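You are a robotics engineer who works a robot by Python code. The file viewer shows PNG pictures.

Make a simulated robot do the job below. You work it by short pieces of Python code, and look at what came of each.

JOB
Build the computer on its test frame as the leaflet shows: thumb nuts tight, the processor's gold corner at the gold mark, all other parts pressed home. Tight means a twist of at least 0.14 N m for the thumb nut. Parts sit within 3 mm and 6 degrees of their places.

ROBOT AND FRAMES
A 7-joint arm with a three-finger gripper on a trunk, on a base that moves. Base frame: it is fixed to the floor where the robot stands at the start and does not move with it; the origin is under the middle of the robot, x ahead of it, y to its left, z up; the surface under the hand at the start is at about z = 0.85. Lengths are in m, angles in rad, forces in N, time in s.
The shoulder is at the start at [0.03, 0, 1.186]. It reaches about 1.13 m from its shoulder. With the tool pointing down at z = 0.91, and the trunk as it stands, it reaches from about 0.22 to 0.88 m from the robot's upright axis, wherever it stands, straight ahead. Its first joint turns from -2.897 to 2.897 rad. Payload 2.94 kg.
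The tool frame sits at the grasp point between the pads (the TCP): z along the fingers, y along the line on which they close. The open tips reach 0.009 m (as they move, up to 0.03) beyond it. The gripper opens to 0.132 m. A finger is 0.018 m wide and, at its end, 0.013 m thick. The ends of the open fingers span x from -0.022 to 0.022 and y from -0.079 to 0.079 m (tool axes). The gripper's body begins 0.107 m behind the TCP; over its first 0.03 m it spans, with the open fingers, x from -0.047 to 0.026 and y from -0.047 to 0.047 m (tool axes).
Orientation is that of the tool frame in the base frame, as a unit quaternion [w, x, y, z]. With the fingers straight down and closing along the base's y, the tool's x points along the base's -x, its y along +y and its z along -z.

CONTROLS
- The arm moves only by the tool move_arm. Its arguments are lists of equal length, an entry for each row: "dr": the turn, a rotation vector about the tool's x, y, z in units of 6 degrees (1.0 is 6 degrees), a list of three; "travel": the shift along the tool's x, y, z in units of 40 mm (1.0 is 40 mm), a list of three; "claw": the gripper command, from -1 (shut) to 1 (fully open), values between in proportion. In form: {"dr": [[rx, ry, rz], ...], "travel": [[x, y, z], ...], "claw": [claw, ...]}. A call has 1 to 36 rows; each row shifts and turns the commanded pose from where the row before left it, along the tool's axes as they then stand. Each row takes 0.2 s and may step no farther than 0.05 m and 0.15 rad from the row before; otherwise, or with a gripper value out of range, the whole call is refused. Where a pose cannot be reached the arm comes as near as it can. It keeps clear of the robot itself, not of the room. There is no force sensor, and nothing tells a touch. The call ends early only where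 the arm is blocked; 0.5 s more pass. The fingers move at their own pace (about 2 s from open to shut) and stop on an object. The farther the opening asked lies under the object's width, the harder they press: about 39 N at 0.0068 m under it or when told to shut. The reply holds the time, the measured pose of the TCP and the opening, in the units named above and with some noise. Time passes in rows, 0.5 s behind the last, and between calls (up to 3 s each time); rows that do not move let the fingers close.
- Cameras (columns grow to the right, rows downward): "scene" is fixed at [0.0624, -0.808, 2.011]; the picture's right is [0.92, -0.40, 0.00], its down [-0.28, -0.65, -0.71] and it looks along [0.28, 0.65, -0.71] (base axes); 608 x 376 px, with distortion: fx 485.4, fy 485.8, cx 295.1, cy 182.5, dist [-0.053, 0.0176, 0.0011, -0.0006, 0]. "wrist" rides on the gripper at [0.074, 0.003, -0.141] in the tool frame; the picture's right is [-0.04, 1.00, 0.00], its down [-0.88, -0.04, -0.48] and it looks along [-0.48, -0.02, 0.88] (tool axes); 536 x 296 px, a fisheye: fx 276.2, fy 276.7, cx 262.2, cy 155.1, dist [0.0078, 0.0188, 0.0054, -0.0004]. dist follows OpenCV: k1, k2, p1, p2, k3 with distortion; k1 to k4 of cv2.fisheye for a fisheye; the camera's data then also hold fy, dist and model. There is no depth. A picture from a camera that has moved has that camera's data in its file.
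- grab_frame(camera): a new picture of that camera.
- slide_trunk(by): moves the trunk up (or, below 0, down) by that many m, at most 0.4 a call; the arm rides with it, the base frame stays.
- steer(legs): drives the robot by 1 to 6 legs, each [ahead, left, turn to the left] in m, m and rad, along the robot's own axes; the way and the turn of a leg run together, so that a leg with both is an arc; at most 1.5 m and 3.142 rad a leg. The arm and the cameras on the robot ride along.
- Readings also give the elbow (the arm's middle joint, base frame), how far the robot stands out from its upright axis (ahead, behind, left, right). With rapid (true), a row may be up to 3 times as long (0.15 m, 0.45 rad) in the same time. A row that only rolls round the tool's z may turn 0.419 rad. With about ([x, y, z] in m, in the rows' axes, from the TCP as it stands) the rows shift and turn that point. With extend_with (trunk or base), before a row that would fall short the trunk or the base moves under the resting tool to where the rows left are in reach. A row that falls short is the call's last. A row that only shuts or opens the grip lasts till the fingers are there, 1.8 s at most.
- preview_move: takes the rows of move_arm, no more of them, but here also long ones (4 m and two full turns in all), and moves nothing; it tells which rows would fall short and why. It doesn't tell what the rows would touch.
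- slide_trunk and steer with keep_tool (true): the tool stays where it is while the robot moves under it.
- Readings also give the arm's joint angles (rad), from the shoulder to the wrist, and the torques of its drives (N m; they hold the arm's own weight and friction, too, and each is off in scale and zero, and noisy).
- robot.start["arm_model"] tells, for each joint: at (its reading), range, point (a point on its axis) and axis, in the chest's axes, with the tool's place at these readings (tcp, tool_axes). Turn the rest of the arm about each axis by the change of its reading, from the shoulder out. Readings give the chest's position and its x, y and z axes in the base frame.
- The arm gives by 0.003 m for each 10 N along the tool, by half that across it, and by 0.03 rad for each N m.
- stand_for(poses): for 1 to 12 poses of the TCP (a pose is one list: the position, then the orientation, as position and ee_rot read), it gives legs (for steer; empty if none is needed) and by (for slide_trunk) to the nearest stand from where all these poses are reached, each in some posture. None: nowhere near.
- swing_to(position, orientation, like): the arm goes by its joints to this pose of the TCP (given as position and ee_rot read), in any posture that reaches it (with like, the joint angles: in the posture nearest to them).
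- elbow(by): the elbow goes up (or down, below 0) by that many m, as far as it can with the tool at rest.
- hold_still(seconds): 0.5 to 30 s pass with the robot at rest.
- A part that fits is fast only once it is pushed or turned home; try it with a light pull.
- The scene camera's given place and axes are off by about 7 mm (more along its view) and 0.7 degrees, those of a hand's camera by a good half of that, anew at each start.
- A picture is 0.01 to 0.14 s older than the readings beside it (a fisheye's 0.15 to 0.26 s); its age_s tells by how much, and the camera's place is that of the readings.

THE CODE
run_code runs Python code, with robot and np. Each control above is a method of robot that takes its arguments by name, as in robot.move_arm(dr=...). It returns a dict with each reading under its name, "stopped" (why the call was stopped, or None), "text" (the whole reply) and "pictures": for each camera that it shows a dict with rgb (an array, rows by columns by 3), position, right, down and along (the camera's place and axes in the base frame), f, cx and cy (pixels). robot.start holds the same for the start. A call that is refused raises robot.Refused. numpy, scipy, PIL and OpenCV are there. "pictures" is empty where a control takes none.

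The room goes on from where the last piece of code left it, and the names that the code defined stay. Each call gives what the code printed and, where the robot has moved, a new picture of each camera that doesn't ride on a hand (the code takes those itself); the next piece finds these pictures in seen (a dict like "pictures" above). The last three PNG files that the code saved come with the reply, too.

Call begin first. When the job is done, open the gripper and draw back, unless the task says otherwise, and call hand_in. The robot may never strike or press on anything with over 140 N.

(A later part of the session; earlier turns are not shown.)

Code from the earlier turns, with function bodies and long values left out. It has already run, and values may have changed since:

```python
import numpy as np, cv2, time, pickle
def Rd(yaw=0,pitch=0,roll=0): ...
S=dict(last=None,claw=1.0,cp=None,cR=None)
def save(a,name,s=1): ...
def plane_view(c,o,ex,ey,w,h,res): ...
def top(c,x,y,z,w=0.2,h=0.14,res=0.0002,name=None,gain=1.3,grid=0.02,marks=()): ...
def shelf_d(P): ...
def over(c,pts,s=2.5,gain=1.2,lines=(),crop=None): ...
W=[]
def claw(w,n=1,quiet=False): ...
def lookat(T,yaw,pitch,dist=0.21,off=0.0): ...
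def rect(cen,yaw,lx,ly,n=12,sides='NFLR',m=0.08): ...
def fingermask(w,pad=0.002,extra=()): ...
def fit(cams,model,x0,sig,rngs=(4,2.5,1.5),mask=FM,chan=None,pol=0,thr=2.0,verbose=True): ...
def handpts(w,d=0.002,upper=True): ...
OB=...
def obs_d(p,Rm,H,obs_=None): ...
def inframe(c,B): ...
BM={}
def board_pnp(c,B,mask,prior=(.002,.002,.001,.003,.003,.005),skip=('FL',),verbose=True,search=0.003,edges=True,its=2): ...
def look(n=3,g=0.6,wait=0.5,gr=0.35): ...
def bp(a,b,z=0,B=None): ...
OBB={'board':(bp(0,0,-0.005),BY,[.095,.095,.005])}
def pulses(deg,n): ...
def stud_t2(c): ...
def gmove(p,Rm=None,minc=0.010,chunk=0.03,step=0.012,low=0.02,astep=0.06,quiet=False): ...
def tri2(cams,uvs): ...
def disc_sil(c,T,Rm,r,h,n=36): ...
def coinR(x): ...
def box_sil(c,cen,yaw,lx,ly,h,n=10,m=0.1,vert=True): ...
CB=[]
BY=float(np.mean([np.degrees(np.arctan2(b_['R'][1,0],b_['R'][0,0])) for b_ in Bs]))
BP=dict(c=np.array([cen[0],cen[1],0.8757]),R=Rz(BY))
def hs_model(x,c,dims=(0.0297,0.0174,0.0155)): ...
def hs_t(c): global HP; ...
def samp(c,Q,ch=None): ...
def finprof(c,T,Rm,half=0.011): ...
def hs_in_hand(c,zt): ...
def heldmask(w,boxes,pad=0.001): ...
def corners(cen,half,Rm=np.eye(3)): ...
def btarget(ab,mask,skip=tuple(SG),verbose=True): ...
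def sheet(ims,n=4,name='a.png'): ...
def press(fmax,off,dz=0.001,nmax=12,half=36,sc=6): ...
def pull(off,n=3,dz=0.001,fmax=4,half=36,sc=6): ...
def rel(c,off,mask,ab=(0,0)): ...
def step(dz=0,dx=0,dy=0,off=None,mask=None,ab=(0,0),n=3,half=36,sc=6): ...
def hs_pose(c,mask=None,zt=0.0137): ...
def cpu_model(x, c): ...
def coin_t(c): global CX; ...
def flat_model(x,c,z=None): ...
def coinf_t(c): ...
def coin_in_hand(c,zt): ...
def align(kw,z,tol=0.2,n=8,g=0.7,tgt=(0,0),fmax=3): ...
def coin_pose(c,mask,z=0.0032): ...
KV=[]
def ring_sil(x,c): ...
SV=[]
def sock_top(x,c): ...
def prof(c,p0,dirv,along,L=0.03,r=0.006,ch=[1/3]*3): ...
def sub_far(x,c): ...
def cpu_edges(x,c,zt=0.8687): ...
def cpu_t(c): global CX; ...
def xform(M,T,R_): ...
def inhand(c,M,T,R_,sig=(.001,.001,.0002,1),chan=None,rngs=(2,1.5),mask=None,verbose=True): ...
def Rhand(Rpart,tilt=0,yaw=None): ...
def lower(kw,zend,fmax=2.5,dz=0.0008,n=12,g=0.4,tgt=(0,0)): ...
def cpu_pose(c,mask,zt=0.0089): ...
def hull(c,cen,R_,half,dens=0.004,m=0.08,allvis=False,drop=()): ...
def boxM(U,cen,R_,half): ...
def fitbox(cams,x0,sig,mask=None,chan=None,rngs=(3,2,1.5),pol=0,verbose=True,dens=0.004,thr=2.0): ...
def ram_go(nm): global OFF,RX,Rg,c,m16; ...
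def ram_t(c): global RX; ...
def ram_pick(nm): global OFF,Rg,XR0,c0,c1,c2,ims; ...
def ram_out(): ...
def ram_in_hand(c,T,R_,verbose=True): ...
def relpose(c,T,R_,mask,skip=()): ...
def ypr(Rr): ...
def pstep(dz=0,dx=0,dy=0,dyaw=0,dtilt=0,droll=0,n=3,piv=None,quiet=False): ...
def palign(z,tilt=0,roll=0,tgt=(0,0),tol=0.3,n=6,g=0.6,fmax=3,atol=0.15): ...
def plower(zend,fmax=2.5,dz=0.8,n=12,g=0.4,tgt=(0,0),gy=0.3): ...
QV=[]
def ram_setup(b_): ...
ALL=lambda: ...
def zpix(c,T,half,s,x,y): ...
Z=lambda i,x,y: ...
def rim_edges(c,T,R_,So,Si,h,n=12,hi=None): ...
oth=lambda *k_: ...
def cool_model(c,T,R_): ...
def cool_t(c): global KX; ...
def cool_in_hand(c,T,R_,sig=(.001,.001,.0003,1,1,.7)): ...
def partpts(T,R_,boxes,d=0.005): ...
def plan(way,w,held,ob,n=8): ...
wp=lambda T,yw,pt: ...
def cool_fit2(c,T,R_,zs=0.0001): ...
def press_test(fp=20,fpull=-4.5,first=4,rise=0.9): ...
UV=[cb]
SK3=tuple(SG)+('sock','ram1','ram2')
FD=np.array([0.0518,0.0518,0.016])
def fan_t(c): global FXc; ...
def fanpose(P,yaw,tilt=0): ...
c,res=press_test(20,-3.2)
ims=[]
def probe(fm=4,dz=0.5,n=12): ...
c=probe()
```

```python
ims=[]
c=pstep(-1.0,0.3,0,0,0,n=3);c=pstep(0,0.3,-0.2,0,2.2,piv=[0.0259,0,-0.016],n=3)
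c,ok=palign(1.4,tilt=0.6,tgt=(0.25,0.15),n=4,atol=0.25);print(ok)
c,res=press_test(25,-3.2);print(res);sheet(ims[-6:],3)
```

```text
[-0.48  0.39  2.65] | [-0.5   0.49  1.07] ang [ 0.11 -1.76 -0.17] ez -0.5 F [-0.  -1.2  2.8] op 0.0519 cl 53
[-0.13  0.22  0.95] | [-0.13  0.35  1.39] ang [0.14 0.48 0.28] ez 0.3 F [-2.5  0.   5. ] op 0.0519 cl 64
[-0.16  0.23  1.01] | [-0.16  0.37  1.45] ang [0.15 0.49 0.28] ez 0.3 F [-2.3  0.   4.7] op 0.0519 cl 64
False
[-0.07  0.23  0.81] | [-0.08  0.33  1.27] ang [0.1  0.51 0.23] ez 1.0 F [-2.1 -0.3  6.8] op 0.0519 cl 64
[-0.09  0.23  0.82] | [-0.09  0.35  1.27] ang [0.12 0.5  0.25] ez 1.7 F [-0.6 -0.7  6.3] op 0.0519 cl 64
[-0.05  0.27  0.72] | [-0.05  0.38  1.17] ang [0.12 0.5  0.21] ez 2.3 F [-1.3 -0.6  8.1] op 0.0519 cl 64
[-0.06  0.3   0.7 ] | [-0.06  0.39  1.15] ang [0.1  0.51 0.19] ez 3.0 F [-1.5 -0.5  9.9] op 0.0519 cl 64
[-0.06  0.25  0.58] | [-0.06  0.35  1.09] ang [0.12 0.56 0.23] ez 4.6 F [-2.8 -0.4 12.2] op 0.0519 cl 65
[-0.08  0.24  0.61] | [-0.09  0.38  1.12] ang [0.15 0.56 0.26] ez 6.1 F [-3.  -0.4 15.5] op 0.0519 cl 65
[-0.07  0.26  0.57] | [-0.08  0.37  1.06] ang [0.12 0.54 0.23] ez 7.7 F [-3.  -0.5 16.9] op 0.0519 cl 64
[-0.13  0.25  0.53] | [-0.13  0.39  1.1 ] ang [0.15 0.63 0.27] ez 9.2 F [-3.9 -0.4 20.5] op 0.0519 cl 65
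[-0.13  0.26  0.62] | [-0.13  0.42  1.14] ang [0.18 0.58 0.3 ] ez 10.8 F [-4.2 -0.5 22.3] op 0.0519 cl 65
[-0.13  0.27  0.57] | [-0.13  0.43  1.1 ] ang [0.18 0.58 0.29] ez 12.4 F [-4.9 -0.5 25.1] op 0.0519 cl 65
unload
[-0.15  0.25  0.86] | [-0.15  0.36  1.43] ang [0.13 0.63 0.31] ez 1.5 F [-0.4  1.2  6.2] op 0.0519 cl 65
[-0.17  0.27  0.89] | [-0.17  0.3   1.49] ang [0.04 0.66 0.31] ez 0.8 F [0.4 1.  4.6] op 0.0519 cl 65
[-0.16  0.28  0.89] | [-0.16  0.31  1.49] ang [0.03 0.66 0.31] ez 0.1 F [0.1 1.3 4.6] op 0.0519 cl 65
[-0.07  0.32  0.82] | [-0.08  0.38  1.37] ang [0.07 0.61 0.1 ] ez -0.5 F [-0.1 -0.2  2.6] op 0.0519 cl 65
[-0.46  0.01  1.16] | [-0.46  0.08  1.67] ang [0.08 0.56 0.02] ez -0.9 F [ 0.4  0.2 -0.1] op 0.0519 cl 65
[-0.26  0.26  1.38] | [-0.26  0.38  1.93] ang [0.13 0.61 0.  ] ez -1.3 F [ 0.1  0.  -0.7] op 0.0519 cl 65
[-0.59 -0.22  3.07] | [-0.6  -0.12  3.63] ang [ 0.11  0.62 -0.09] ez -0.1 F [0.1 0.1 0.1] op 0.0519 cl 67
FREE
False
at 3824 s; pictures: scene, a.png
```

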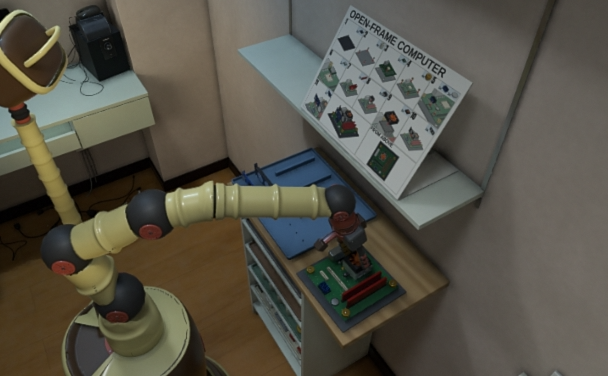

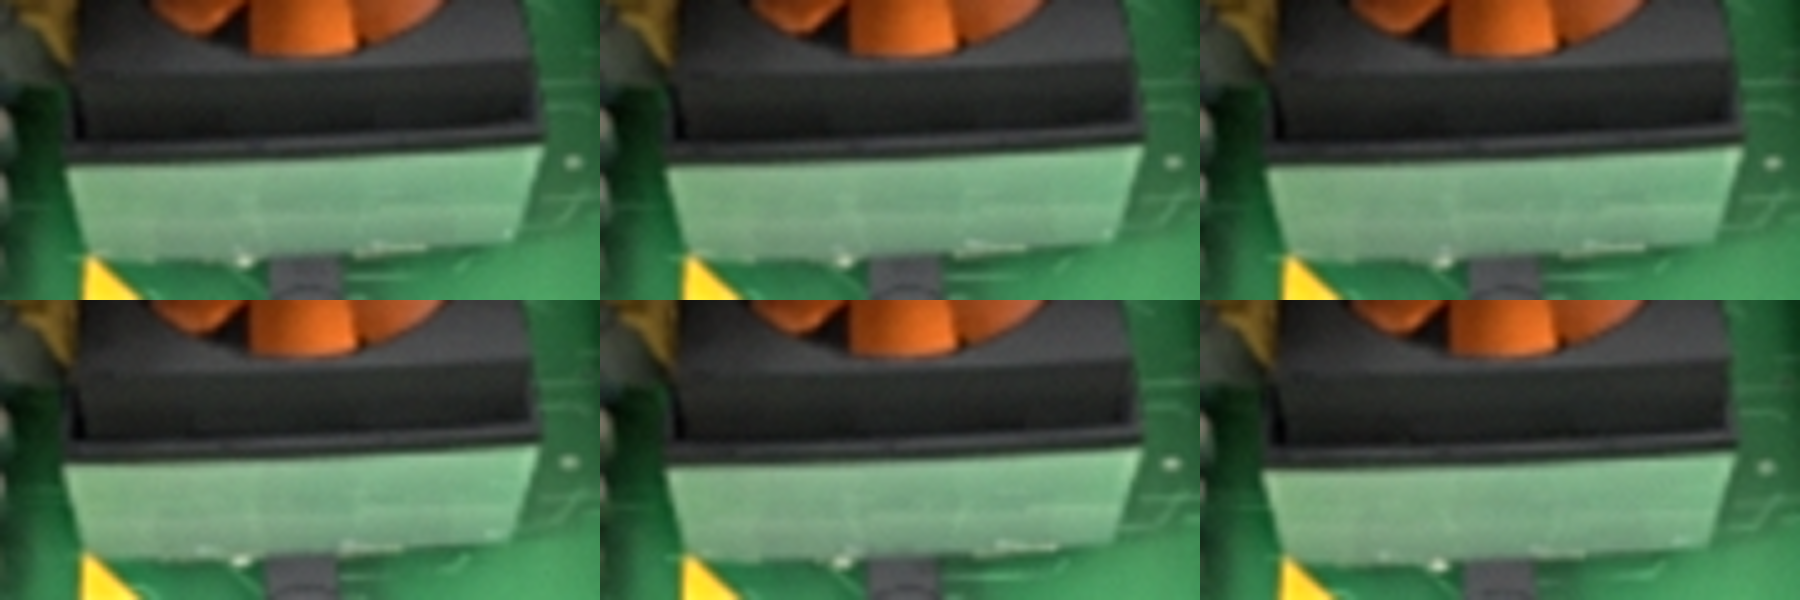

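```python
ims=[]
c,ok=palign(1.5,tilt=0.6,tgt=(-0.05,0.15),n=4,atol=0.25);print(ok)
for i in range(5):
    c=pstep(0.5)
    if c['F'][2]>2.5: break
claw(0.060);c=pstep(n=5);cF0=c
sheet(ims[-3:],3);save(over(c,[],6,2.5,crop=(190,125,370,285)),'b.png')
```

```text
[-0.68 -0.25  3.21] | [-0.68 -0.14  3.78] ang [ 0.12  0.63 -0.04] ez -0.1 F [ 0.5 -0.  -0.4] op 0.0519 cl 67
[-0.12  0.31  1.04] | [-0.12  0.44  1.54] ang [0.14 0.55 0.01] ez -1.2 F [-0.5 -0.2  0.6] op 0.0519 cl 64
True
[-0.15  0.31  1.13] | [-0.15  0.45  1.63] ang [0.15 0.56 0.05] ez -0.8 F [ 0.1 -0.6  0.4] op 0.0519 cl 64
[-0.13  0.31  1.08] | [-0.14  0.45  1.58] ang [0.16 0.56 0.11] ez -0.3 F [-0.7 -0.8  1.6] op 0.0519 cl 64
[-0.06  0.33  0.77] | [-0.06  0.46  1.25] ang [0.15 0.53 0.09] ez 0.1 F [-1.  -0.7  3.7] op 0.0519 cl 64
claw 0.0600 t=3830 p [ 0.5344 -0.1452  0.9521] open 0.0596  err mm [0.2 0.  0. ] deg [0.41 0.19 0.19] 
[ 0.08  0.65 -0.89] | [ 0.08  0.65 -0.55] ang [0.   0.38 0.35] ez -0.6 F [-0.1 -0.1 -0.2] op 0.0596 cl 62
at 3830 s; pictures: scene, a.png, b.png
```

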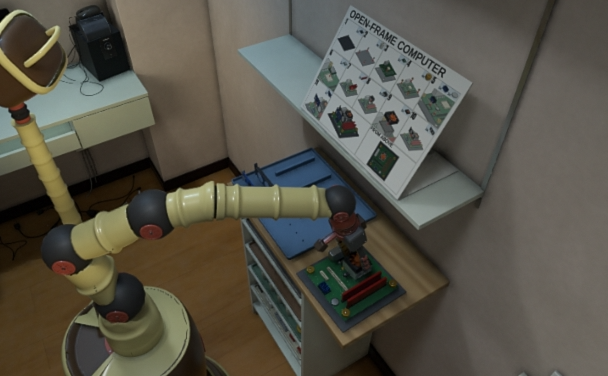

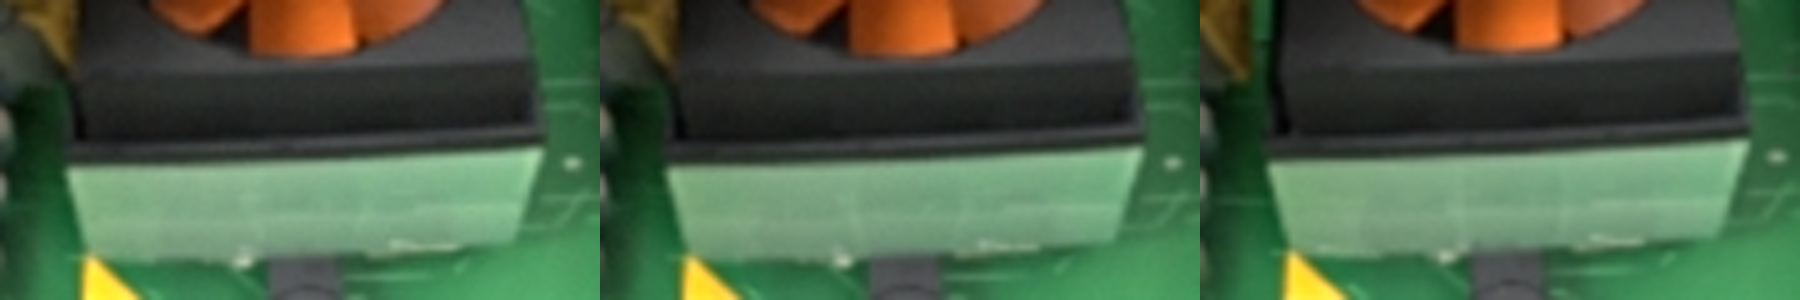

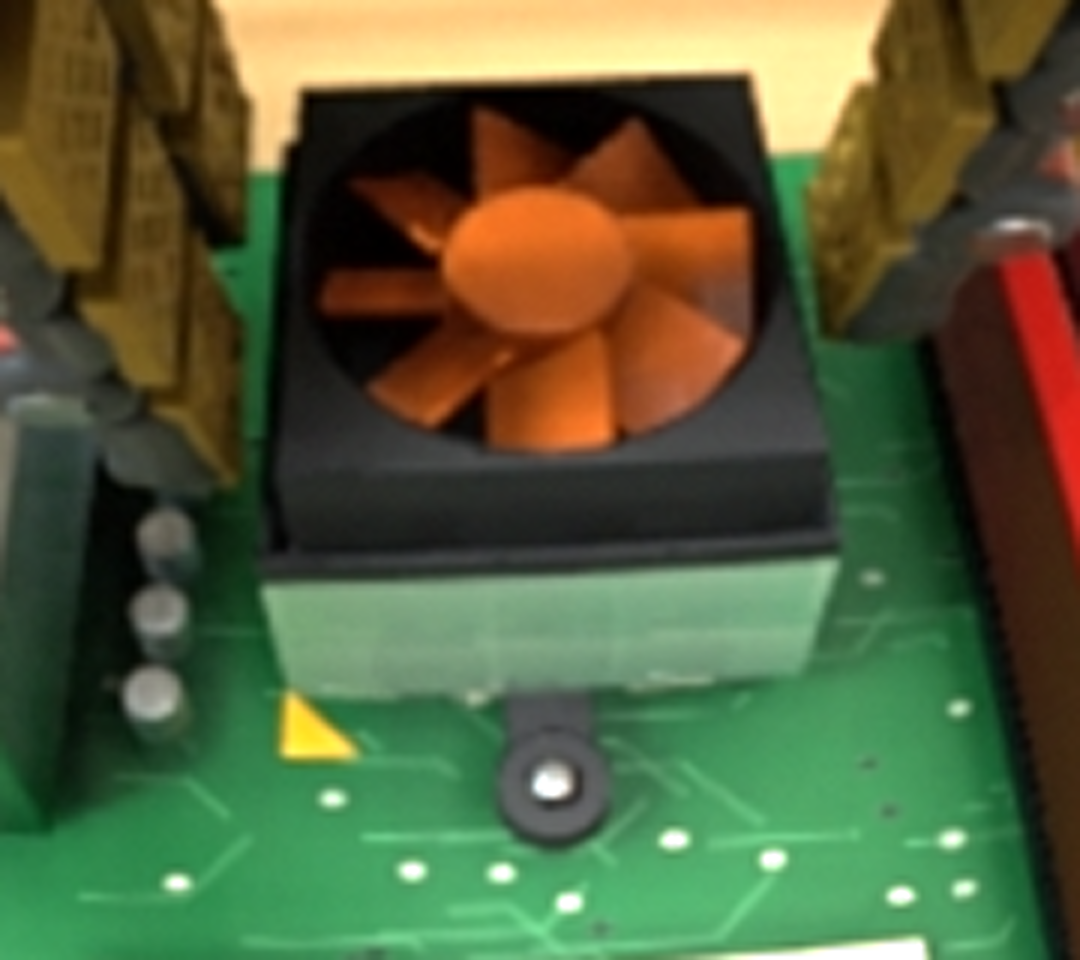

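```python
m60=fingermask(0.060,0.001)
def fanfit(c,mask,sig=[.001,.001,.001,.7,.01,.01,1e-5,1e-5,1e-5]):
    cb=inframe(c,c['B']);return fitbox([cb],[0.0297,0.014,0.0478,0,0,0,*FD],sig,mask=mask,chan=[0,1,0.3],rngs=(2,1.5))
ca,cb_=W[-2],W[-1]
def face(c,a=0.0297-0.0259):
    cb=inframe(c,c['B']);im=plane_view(cb,[a,0.014,0.045],[0,-1,0],[0,0,-1],0.08,0.05,0.0001)
    return np.clip(im*3.0,0,255).astype(np.uint8)
sheet([face(ca),face(cb_)],2)
for c in(ca,cb_):
    cb=inframe(c,c['B']);im=plane_view(cb,[0.0297-0.0259,0.014,0.045],[0,-1,0],[0,0,-1],0.04,0.05,0.0001).astype(float).mean((1,2))
    g=np.gradient(cv2.GaussianBlur(im[:,None],(1,9),2)[:,0]);zz=45-(np.arange(len(im))-(len(im)-1)/2)*0.1
    print([(round(zz[i],1),round(g[i],2)) for i in range(1,len(g)-1) if abs(g[i])>0.15 and abs(g[i])>=abs(g[i-1]) and abs(g[i])>abs(g[i+1])])
```

```text
[(np.float64(55.6), np.float64(-0.56)), (np.float64(40.2), np.float64(0.72)), (np.float64(37.6), np.float64(-0.53)), (np.float64(34.6), np.float64(1.67)), (np.float64(31.0), np.float64(-0.15))]
[(np.float64(55.4), np.float64(-0.6)), (np.float64(40.4), np.float64(0.76)), (np.float64(37.6), np.float64(-0.51)), (np.float64(34.6), np.float64(1.82)), (np.float64(31.2), np.float64(-0.16))]
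at 3830 s; pictures: a.png
```

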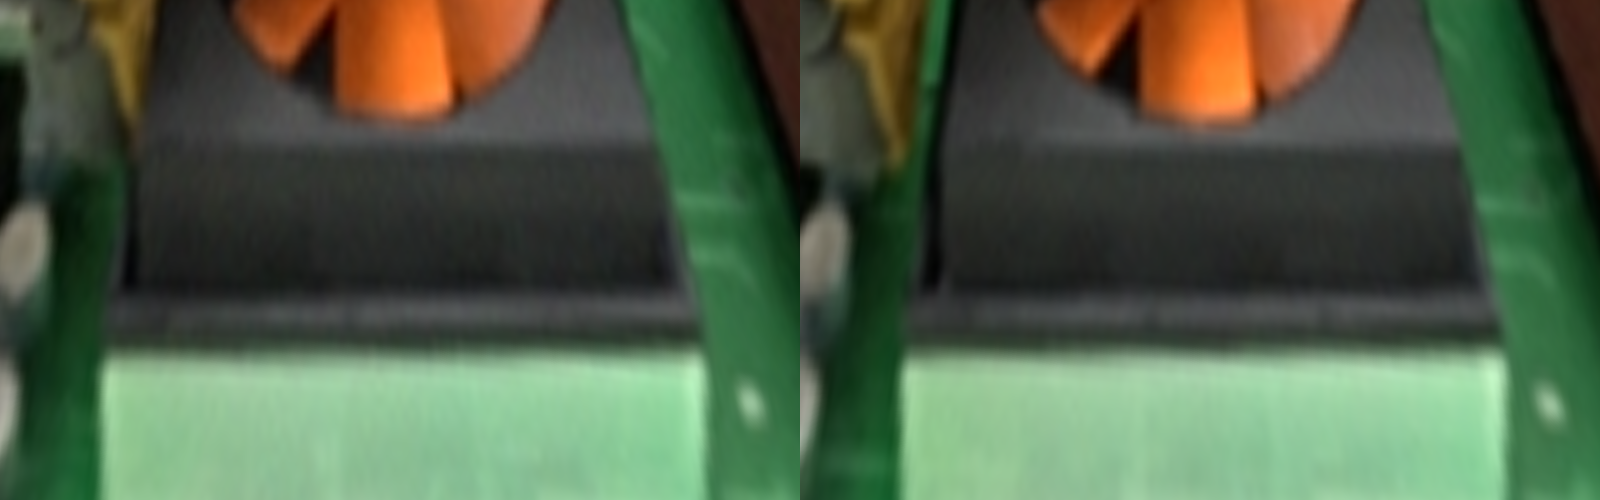

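```python
ims=[]
c=pstep(-2.0,0,-0.3);c=pstep(0,0,(0.1-c['q'][1])*0.6)
claw(0.047);c=pstep();z0=c['pts'][:,2].mean()
for i in range(6):
    c=pstep(-0.6)
    if c['pts'][:,2].mean()>z0+1.1: print('FREE');break
    if c['F'][2]<-3.2: print('HOLDS');break
sheet(ims[-6:],3)
```

```text
[-0.41  0.19  1.88] | [-0.42  0.15  2.26] ang [-0.05  0.42  0.2 ] ez -0.2 F [-0.   0.1 -0. ] op 0.0596 cl 64
[-0.4   0.2   1.84] | [-0.4   0.16  2.21] ang [-0.05  0.41  0.18] ez -0.2 F [-0.4  0.1  0.2] op 0.0596 cl 64
claw 0.0470 t=3833 p [ 0.5324 -0.1456  0.9547] open 0.052  err mm [-1.9 -0.   0.6] deg [0.4  0.32 0.18] 
[-0.73  0.12  2.41] | [-0.73  0.03  2.67] ang [-0.11  0.29  0.14] ez 0.0 F [-1.1 -0.3  3.2] op 0.052 cl 64
[-0.76  0.13  2.49] | [-0.76  0.03  2.74] ang [-0.1   0.27  0.14] ez -0.5 F [-0.5 -0.9 -0.5] op 0.052 cl 64
[-0.72  0.14  2.38] | [-0.72  0.05  2.62] ang [-0.1   0.27  0.11] ez -1.1 F [-0.7 -1.1 -0.9] op 0.052 cl 64
[-0.82  0.15  2.67] | [-0.83  0.07  2.88] ang [-0.09  0.23  0.18] ez -1.8 F [-4.1  0.1 -2.4] op 0.052 cl 64
[-0.83  0.15  2.7 ] | [-0.83  0.08  2.9 ] ang [-0.08  0.21  0.17] ez -2.4 F [-4.8  0.3 -2.1] op 0.052 cl 64
[-0.86  0.14  2.74] | [-0.86  0.08  2.93] ang [-0.06  0.21  0.21] ez -2.6 F [-4.7  0.4 -4.3] op 0.052 cl 64
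HOLDS
at 3838 s; pictures: scene, a.png
```

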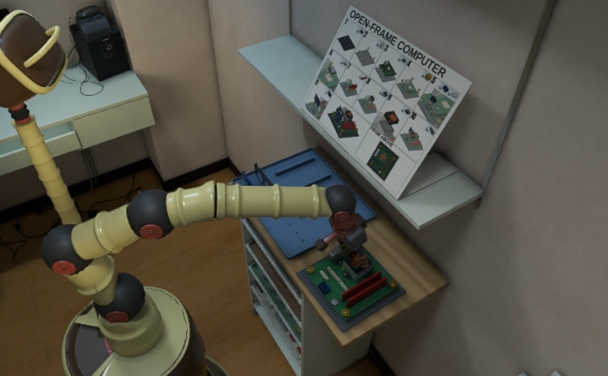

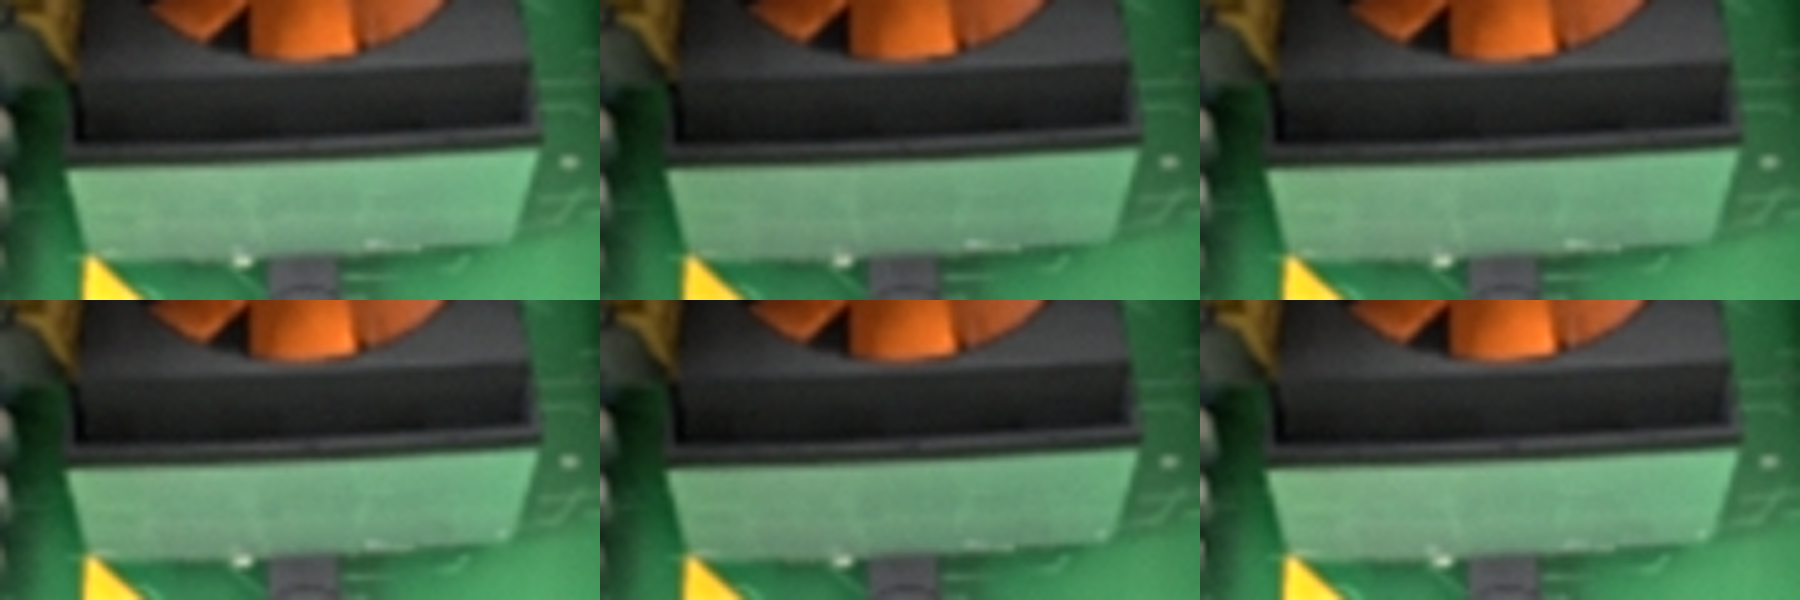

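```python
ims=[]
c=pstep(0.5,-0.5);print(c['e'].round(1))
for dx,dy in((-0.5,0),(-0.5,0),(0.5,0.6),(0,-1.2),(0,0.6)):
    c=pstep(0,dx,dy);print(c['e'].round(1))
sheet(ims[-6:],3)
```

```text
[-0.84  0.16  2.65] | [-0.84  0.09  2.85] ang [-0.08  0.23  0.16] ez -2.1 F [-2.1 -0.4 -6.6] op 0.052 cl 63
[-1.   0.  -2.1]
[-0.85  0.15  2.68] | [-0.85  0.08  2.89] ang [-0.08  0.23  0.18] ez -2.1 F [-2.8 -0.3 -7.8] op 0.052 cl 63
[-0.5  0.1 -2.1]
[-0.84  0.14  2.67] | [-0.84  0.06  2.88] ang [-0.08  0.23  0.19] ez -2.2 F [-1.5  1.5 -8.4] op 0.052 cl 64
[-0.   0.1 -2.2]
[-0.86  0.16  2.68] | [-0.86  0.08  2.89] ang [-0.09  0.23  0.16] ez -2.1 F [-2.8  0.7 -8.1] op 0.052 cl 64
[-0.4 -0.6 -2.1]
[-0.84  0.15  2.66] | [-0.84  0.07  2.87] ang [-0.09  0.23  0.17] ez -2.2 F [-1.8  1.7 -8.2] op 0.052 cl 64
[-0.6  0.6 -2.2]
[-0.87  0.1   2.71] | [-0.87  0.04  2.93] ang [-0.07  0.24  0.21] ez -2.2 F [-1.4  1.9 -8.1] op 0.052 cl 64
[-0.5 -0.  -2.2]
at 3843 s; pictures: scene, a.png
```

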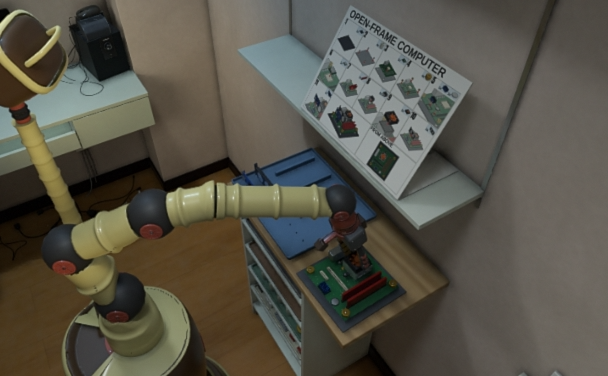

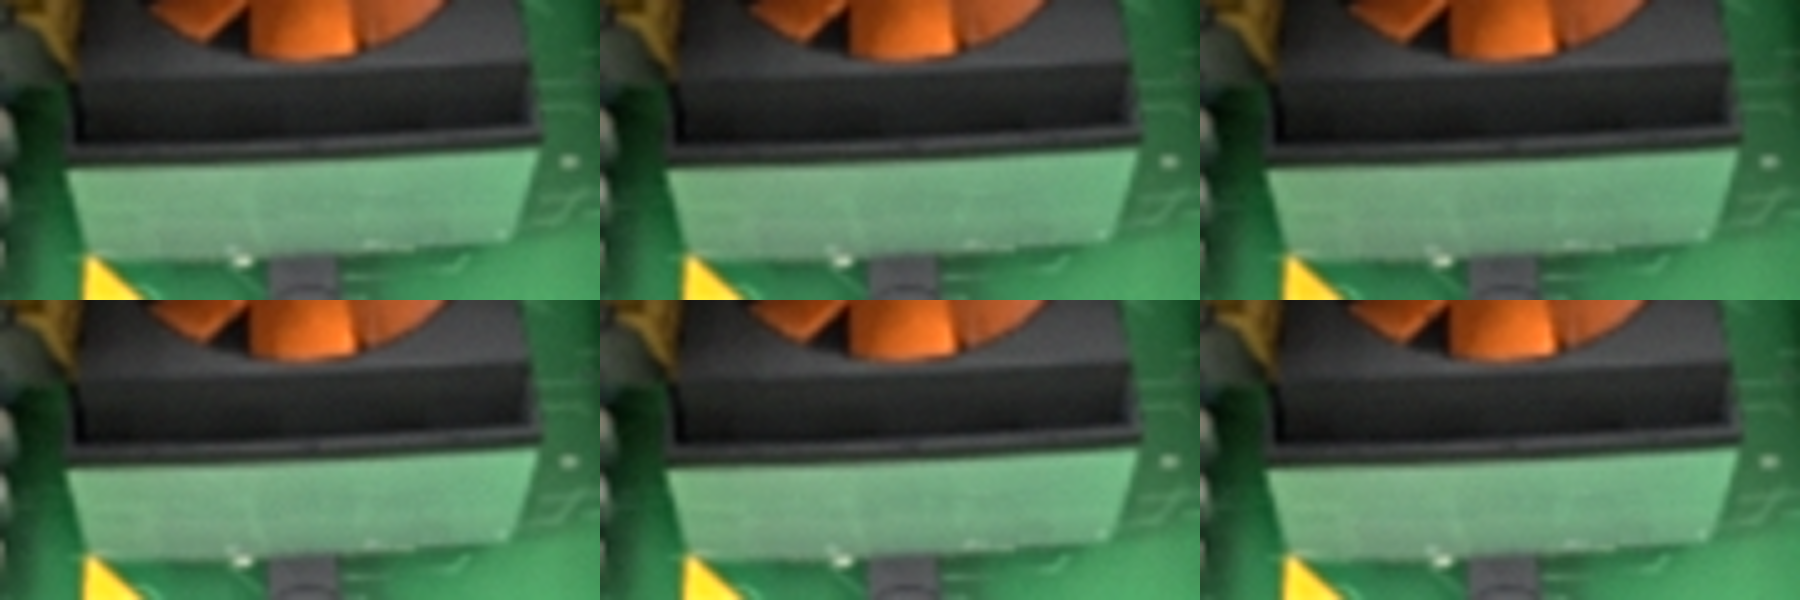

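```python
ims=[]
c=pstep(3.0,0.0,0)
for i in range(6):
    c=pstep(1.3)
    if c['F'][2]>12: break
c=pstep(-(c['e'][2]-0.3))
claw(0.064);c=pstep()
OBB['fan']=OBB.get('fan',None) or None
print(OBB.get('cooler'),OB.get('cooler'))
OBB.pop('fan')
OB['fan']=(bp(0.0297,0.014,0.0478),BY,np.array([0.026,0.026,0.008]))
gmove(S['cp']-S['cR'][:,2]*0.0+[0,0,0.02],step=0.006)
gmove(S['cp']+[-0.04,0,0.03])
c=look();save(over(c,[],3,1.8),'a.png')
```

```text
[-0.82  0.1   2.51] | [-0.82  0.04  2.81] ang [-0.07  0.33  0.18] ez 0.9 F [-1.1  1.4  0.3] op 0.052 cl 64
[-0.89  0.09  2.66] | [-0.89  0.02  2.98] ang [-0.07  0.35  0.21] ez 2.2 F [-1.8  0.2  3. ] op 0.052 cl 64
[-0.87  0.11  2.64] | [-0.87  0.06  2.95] ang [-0.05  0.35  0.19] ez 4.1 F [-1.4 -0.2  5.9] op 0.052 cl 64
[-0.89  0.1   2.58] | [-0.89  0.06  2.97] ang [-0.05  0.43  0.2 ] ez 5.4 F [-1.9  1.3  8.1] op 0.052 cl 65
[-0.86  0.1   2.53] | [-0.86  0.05  2.93] ang [-0.05  0.44  0.18] ez 6.7 F [-1.8  1.5  9.8] op 0.052 cl 65
[-0.75  0.17  2.37] | [-0.75  0.11  2.83] ang [-0.06  0.51  0.12] ez 7.0 F [-3.1  1.4 13.1] op 0.052 cl 65
[-0.73  0.14  2.34] | [-0.74  0.08  2.75] ang [-0.07  0.45  0.13] ez 0.3 F [0.6 1.3 2.2] op 0.052 cl 65
claw 0.0640 t=3850 p [ 0.5326 -0.1465  0.9544] open 0.0641  err mm [-0.7 -0.8  0.6] deg [0.42 0.08 0.19] 
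[-1.07 -0.07  2.12] | [-1.07 -0.15  2.49] ang [-0.09  0.41  0.14] ez 0.7 F [-0.5 -0.2  0.2] op 0.0641 cl 65
(array([ 0.5399, -0.1447,  0.9007]), 9.220758040837204, [0.029, 0.029, 0.0168]) None
gmove min clear 0.065   q [0.286, -0.276, 1.246, 0.735, 0.141, 1.161, -0.48] elbow [0.0528, -0.0437, 1.245] chest z 0.9398 shelf clear 0.065
gmove min clear 0.085   q [0.307, -0.398, 1.253, 0.813, 0.145, 1.201, -0.497] elbow [0.0156, -0.0323, 1.2624] chest z 0.9398 shelf clear 0.104
at 3855 s; pictures: scene, a.png
```

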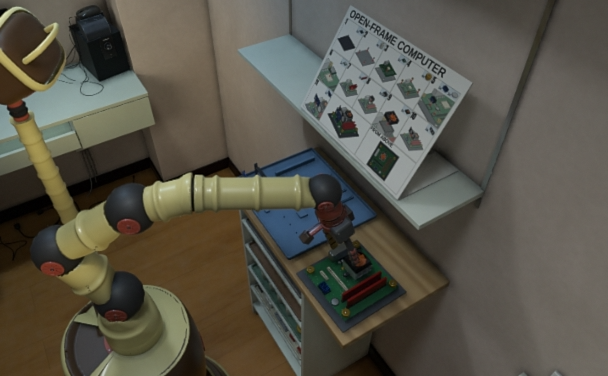

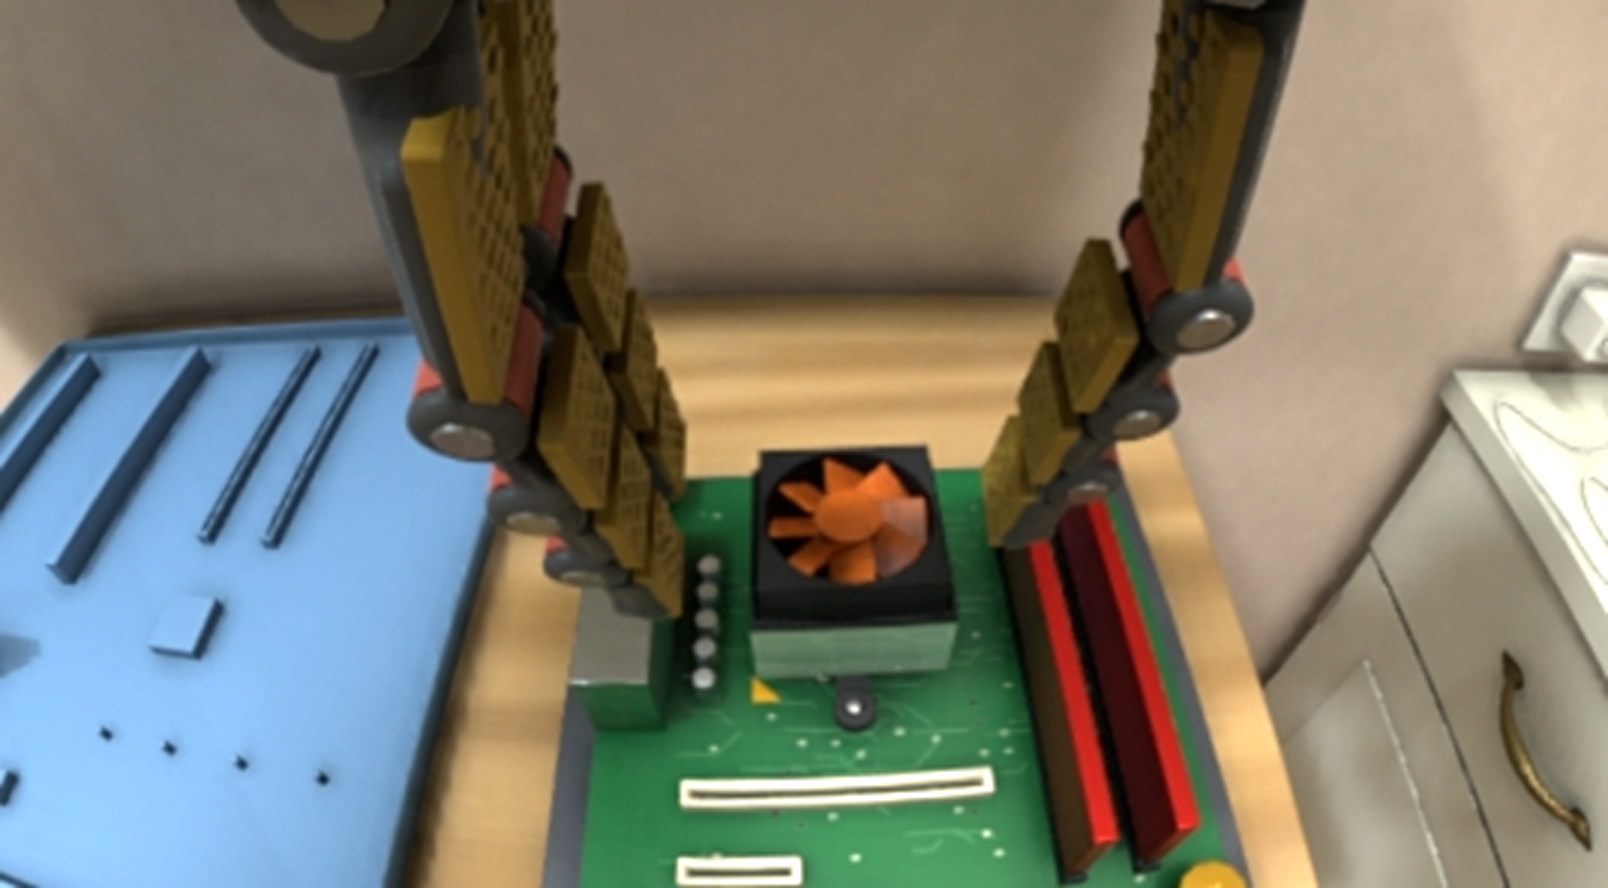

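```python
claw(0.09)
T=bp(-0.043,0.025,0.005)
PV=[]
for yaw,pitch,dist,off in((BY,-8,0.22,8),(BY+50,-5,0.22,6),(BY+90,0,0.22,4)):
    p,Rm=lookat(T,yaw,pitch,dist,off);print(p.round(3),'tip z',(p+Rm[:,2]*0.03)[2].round(3),'shelf %.3f'%(shelf_d(p-Rm[:,2]*0.268)-0.043),obs_d(p,Rm,handpts(0.09,0.004),oth('floor')))
print(len(CB),len(SV),len(KV),len(QV),len(UV), BM)
```

```text
claw 0.0900 t=3857 p [ 0.4929 -0.1449  1.0036] open 0.09  err mm [-0.2  0.6 -0.3] deg [0.26 0.18 0.12] 
[ 0.465 -0.148  0.953] tip z 0.924 shelf 0.014 (np.float64(0.014190301432894674), 'ram1')
[ 0.462 -0.157  0.951] tip z 0.921 shelf 0.042 (np.float64(0.006846817505901751), 'fan')
[ 0.472 -0.17   0.946] tip z 0.916 shelf 0.047 (np.float64(-0.007017979180878979), 'fan')
4 4 3 2 3 {'outline': array([-0.0003,  0.0002,  0.1906,  0.1898]), 'sock': array([0.0318, 0.0138, 0.0433, 0.0472, 0.0046]), 'pcie': array([-0.0321,  0.0199,  0.0039,  0.0909,  0.0061]), 'pci1': array([-0.0564,  0.0485,  0.0042,  0.0335,  0.0065]), 'ram1': array([ 0.0005, -0.045 ,  0.1362,  0.0073,  0.0047]), 'ram2': array([-0.0002, -0.068 ,  0.135 ,  0.0074,  0.0046]), 'hs': array([-0.0818,  0.0152,  0.023 ,  0.0347,  0.0021]), 'io': array([0.0222, 0.0833, 0.0676, 0.0231, 0.0335])}
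at 3857 s; pictures: scene
```

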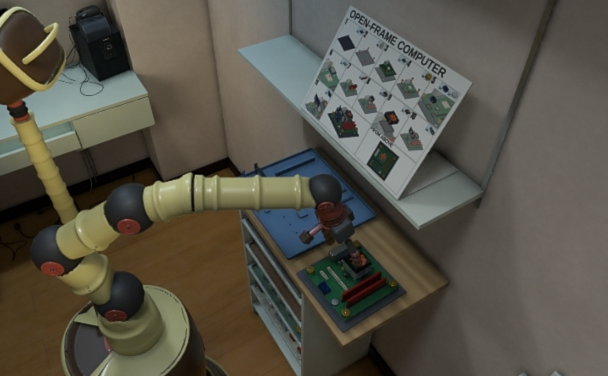

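```python
m90=fingermask(0.09,0.001)
views=[(bp(-0.052,0.025,0.103),Rd(BY,0)),(bp(-0.048,0.02,0.103),Rd(BY+45,0)),(bp(-0.045,0.0,0.103),Rd(BY+90,0)),(bp(-0.056,0.045,0.103),Rd(BY+90,0))]
plan(views,0.09,None,oth('floor'))
PV=[]
for p,Rm in views:
    gmove(p,Rm,astep=0.1);c=look(5);c['B']=board_pnp(c,BP,m90,skip=SK3,edges='NFLR');PV.append(c)
sheet([over(c,[],1.75,1.3) for c in PV],2)
```

```text
[ 0.457 -0.147  0.979] obs 39.6 ram1 shelf 59
[ 0.462 -0.151  0.979] obs 23.0 fan shelf 55
[ 0.468 -0.171  0.979] obs 22.2 fan shelf 51
[ 0.45  -0.128  0.979] obs 22.2 fan shelf 51
gmove min clear 0.060   q [0.269, -0.246, 1.157, 0.785, 0.005, 1.443, -0.428] elbow [0.0535, -0.0412, 1.2633] chest z 0.9398 shelf clear 0.060
board d mm [ 0.32 -0.23 -1.11] deg [ 0.08 -0.17  0.01] blobs 17 med 0.29
gmove min clear 0.054   q [0.269, -0.216, 1.121, 0.791, 0.002, 1.447, -1.215] elbow [0.0576, -0.0397, 1.2611] chest z 0.934 shelf clear 0.054
board d mm [ 0.92 -0.1  -0.1 ] deg [ 0.14 -0.35  0.04] blobs 18 med 0.44
gmove min clear 0.051   q [0.297, -0.178, 1.093, 0.771, -0.003, 1.45, -2.032] elbow [0.0662, -0.0483, 1.2561] chest z 0.9325 shelf clear 0.051
board d mm [ 0.54  0.14 -1.21] deg [ 0.01  0.11 -0.03] blobs 19 med 0.59
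gmove min clear 0.057   q [0.234, -0.278, 1.134, 0.867, 0.002, 1.412, -1.967] elbow [0.0403, -0.0329, 1.2729] chest z 0.9405 shelf clear 0.066
board d mm [ 0.25 -0.38 -0.67] deg [-0.01  0.01  0.05] blobs 14 med 0.51
at 3869 s; pictures: scene, a.png
```

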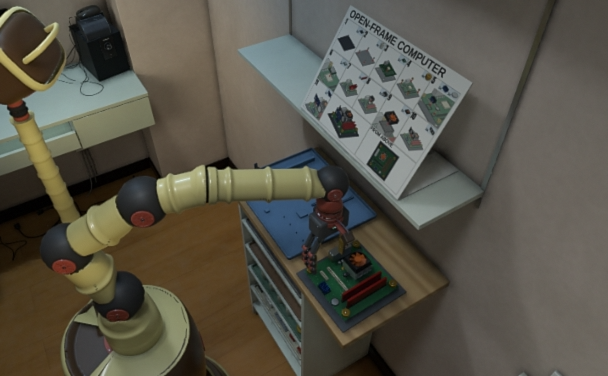

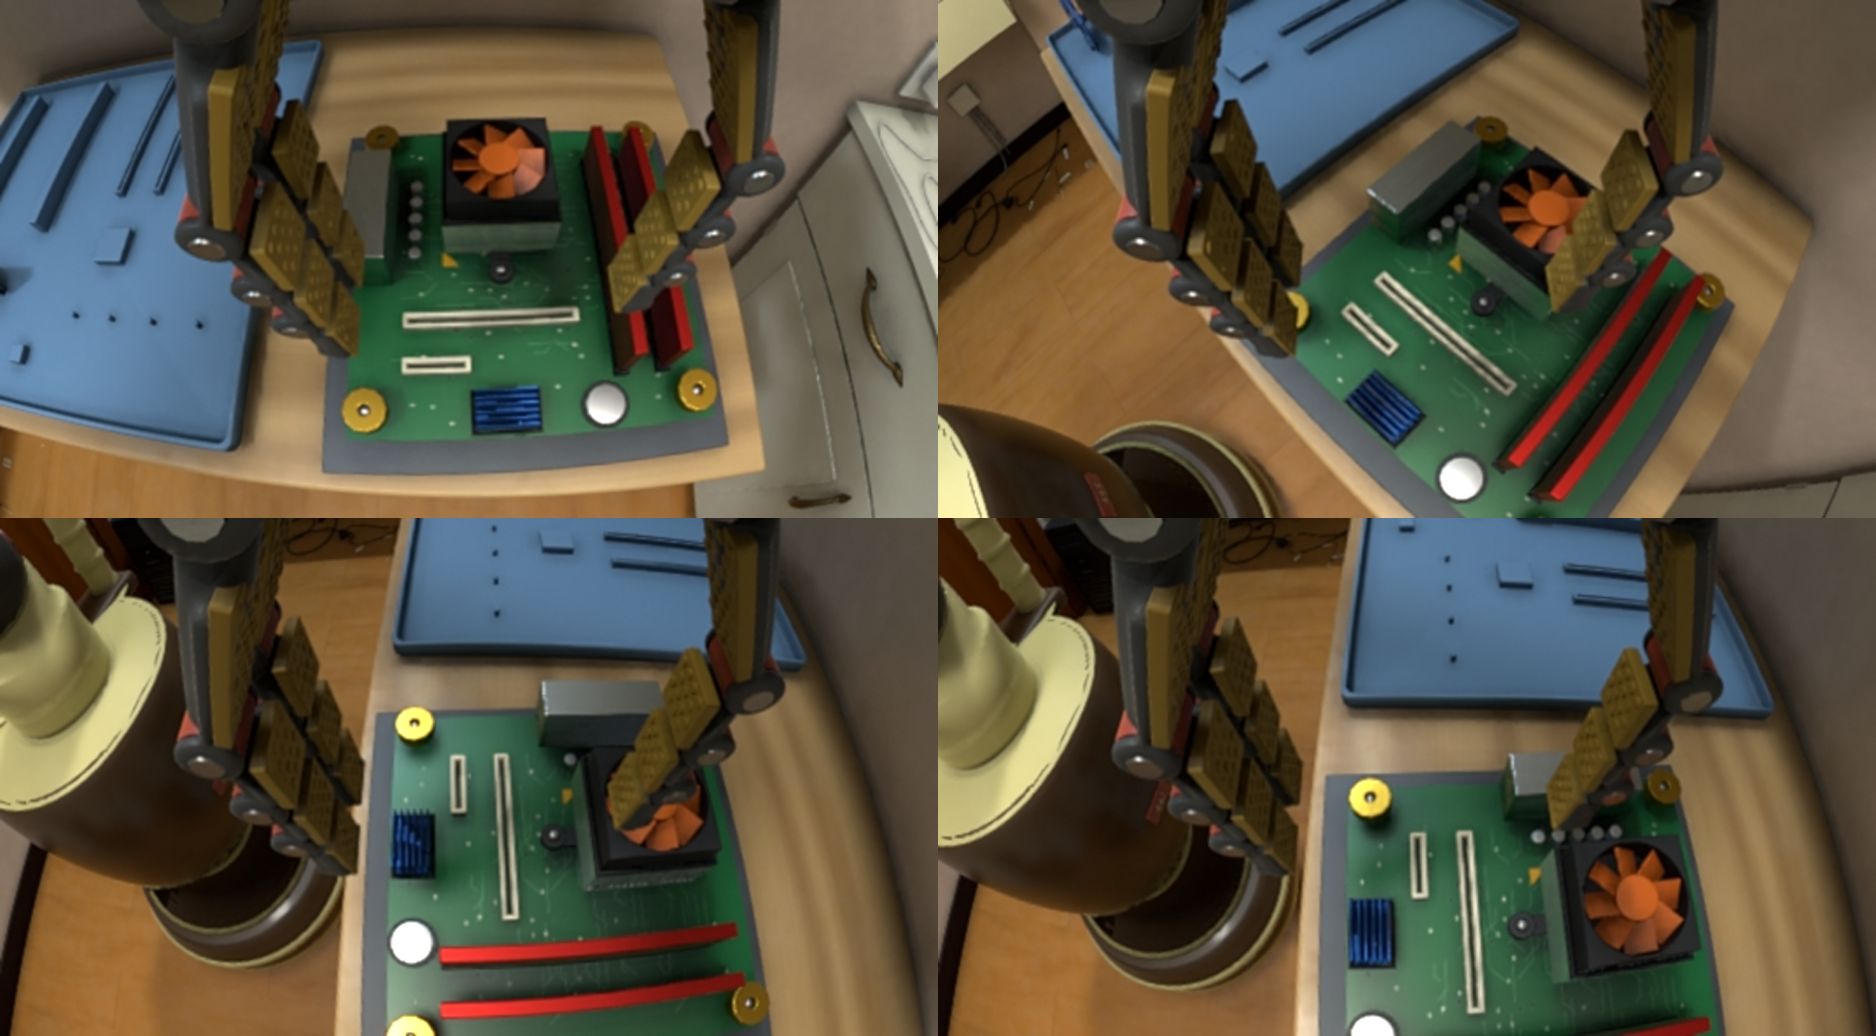

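```python
PB=[inframe(c,c['B']) for c in PV]
SL={}
for nm,x0 in(('pcie',[-0.0325,0.020,0.003,0,0,0,0.007,0.091,0.006]),('pci1',[-0.0566,0.0485,0.003,0,0,0,0.007,0.0344,0.006])):
    # box standing on the board: z centre tied to the height
    def mod(x,c,x0=x0):
        U=hull(c,np.array(x0[:3]),np.eye(3),np.array(x0[6:])/2,0.003);return boxM(U,np.array([x[0],x[1],x[4]/2]),np.eye(3),np.array([x[2],x[3],x[4]])/2)
    SL[nm]=fit(PB,mod,[x0[0],x0[1],x0[6],x0[7],0.006],[.001,.001,.001,.001,.001],mask=m90,rngs=(2,1.5,1.2),chan=[1,0,0])
    for c in PB: fit([c],mod,SL[nm],[.001,.001,1e-5,1e-5,1e-5],mask=m90,rngs=(1.5,1.2),chan=[1,0,0])
ims=[]
for c in PB:
    mk=[(SL[k][0]+i*SL[k][2]/2,SL[k][1]+j*SL[k][3]/2) for k in SL for i in(-1,1) for j in(-1,1)]
    ims.append(top(c,-0.045,0.02,0.006,0.11,0.05,0.000125,gain=1.0,grid=0.01,marks=mk))
sheet(ims,2)
```

```text
fit [-0.0325, 0.0202, 0.0049, 0.0914, 0.0057] n 261 med 0.17
fit [-0.0324, 0.0201, 0.0049, 0.0914, 0.0057] n 59 med 0.20
fit [-0.0322, 0.0202, 0.0049, 0.0914, 0.0057] n 70 med 0.34
fit [-0.0326, 0.0213, 0.0049, 0.0914, 0.0057] n 70 med 0.17
fit [-0.0325, 0.0202, 0.0049, 0.0914, 0.0057] n 70 med 0.07
fit [-0.0576, 0.0486, 0.007, 0.0341, 0.0063] n 103 med 0.15
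fit [-0.0574, 0.0486, 0.007, 0.0341, 0.0063] n 34 med 0.08
fit [-0.0577, 0.0487, 0.007, 0.0341, 0.0063] n 30 med 0.08
fit [-0.0576, 0.0483, 0.007, 0.0341, 0.0063] n 23 med 0.12
fit [-0.058, 0.0485, 0.007, 0.0341, 0.0063] n 30 med 0.47
at 3869 s; pictures: a.png
```

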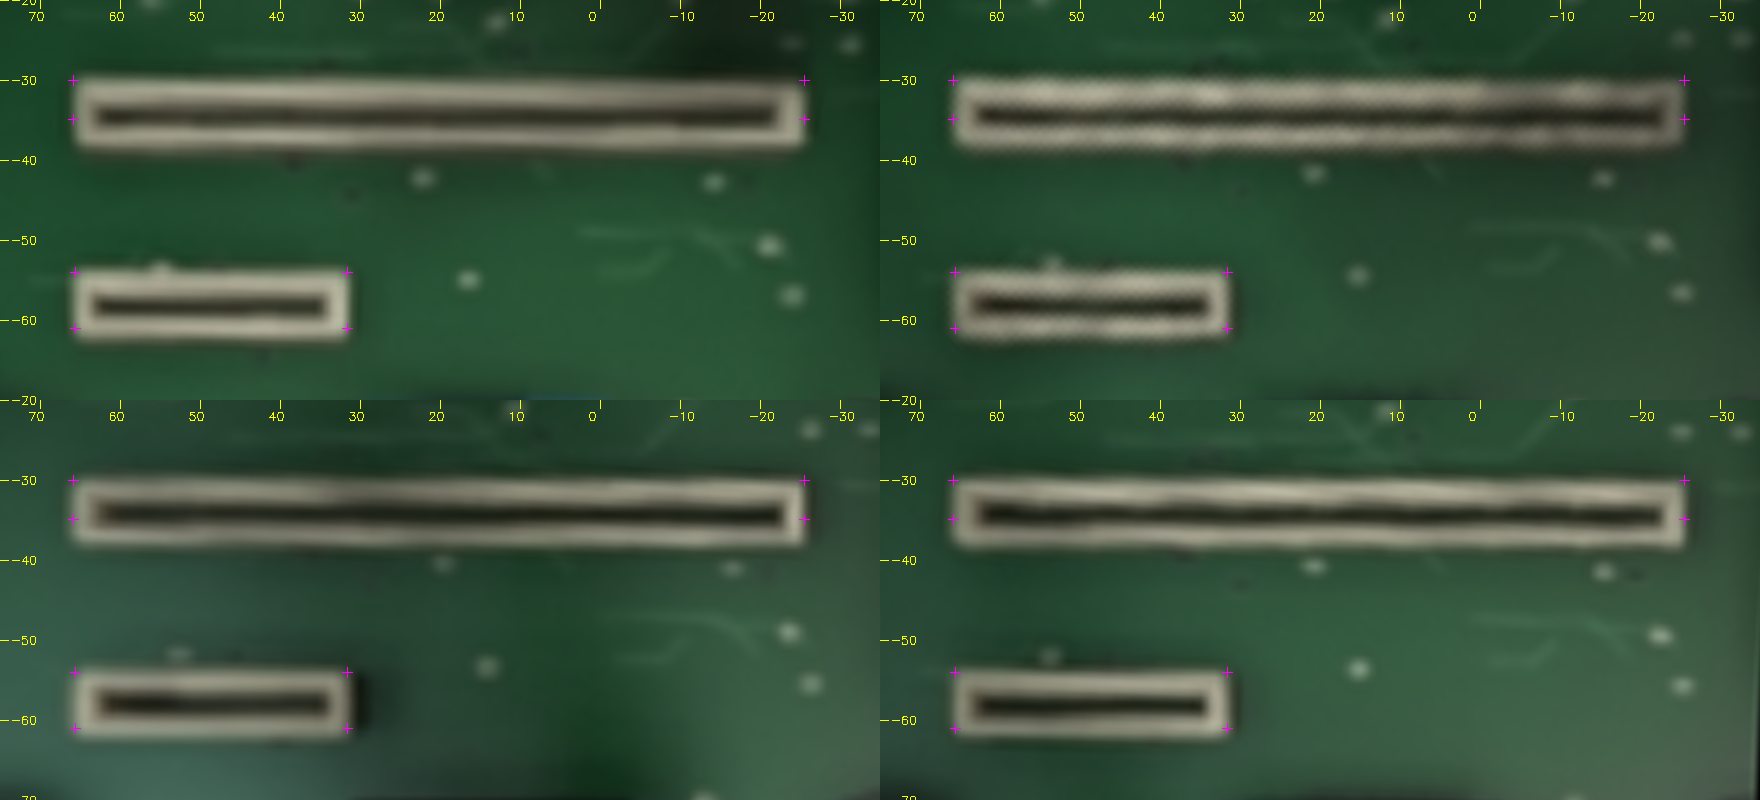

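```python
def slotM(x,c=None,n=14):
    # x: a,b,z,outer w,outer l,wall
    return np.vstack([rect([x[0],x[1],x[2]],0,x[3],x[4],n,'NF'),rect([x[0],x[1],x[2]],0,x[3],x[4],4,'LR'),rect([x[0],x[1],x[2]],0,x[3]-2*x[5],x[4]-2*x[5],n,'NF')])
for nm,x0 in(('pcie',[-0.0341,0.0202,0.006,0.0083,0.0914,0.0026]),('pci1',[-0.058,0.0486,0.006,0.0083,0.0344,0.0026])):
    SL[nm]=fit(PB,slotM,x0,[.001,.001,.001,.001,.001,.001],mask=m90,rngs=(1.2,1.0),chan=[1,0,0])
    for c in PB: fit([c],slotM,SL[nm],[.001,.001,1e-5,1e-5,1e-5,1e-5],mask=m90,rngs=(1.2,1.0),chan=[1,0,0])
print(OB['gpu'],OB['net'])
views=[(np.array([0.43,0.0,1.0]),Rd(97,0)),(np.array([0.425,0.2,0.985]),Rd(97,0))]
plan(views,0.09,None,oth('floor'))
```

```text
fit [-0.0342, 0.0202, 0.0056, 0.0081, 0.0913, 0.0028] n 256 med 0.13
fit [-0.0342, 0.0201, 0.0056, 0.0081, 0.0913, 0.0028] n 64 med 0.24
fit [-0.0343, 0.0202, 0.0056, 0.0081, 0.0913, 0.0028] n 64 med 0.13
fit [-0.0341, 0.0204, 0.0056, 0.0081, 0.0913, 0.0028] n 64 med 0.13
fit [-0.0342, 0.0202, 0.0056, 0.0081, 0.0913, 0.0028] n 64 med 0.12
fit [-0.0581, 0.0487, 0.0055, 0.0082, 0.0343, 0.0028] n 255 med 0.13
fit [-0.0581, 0.0487, 0.0055, 0.0082, 0.0343, 0.0028] n 63 med 0.14
fit [-0.0581, 0.0488, 0.0055, 0.0082, 0.0343, 0.0028] n 64 med 0.13
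fit [-0.0581, 0.0486, 0.0055, 0.0082, 0.0343, 0.0028] n 64 med 0.13
fit [-0.0582, 0.0487, 0.0055, 0.0082, 0.0343, 0.0028] n 64 med 0.15
([0.437, 0.31, 0.882], 7, [0.009, 0.074, 0.029]) ([0.378, 0.32, 0.877], 7, [0.007, 0.047, 0.025])
[0.43 0.   1.  ] obs 22.7 fan shelf 65
[0.425 0.2   0.985] obs 55.9 gpu shelf 51
at 3869 s; pictures: none, as the robot has not moved
```

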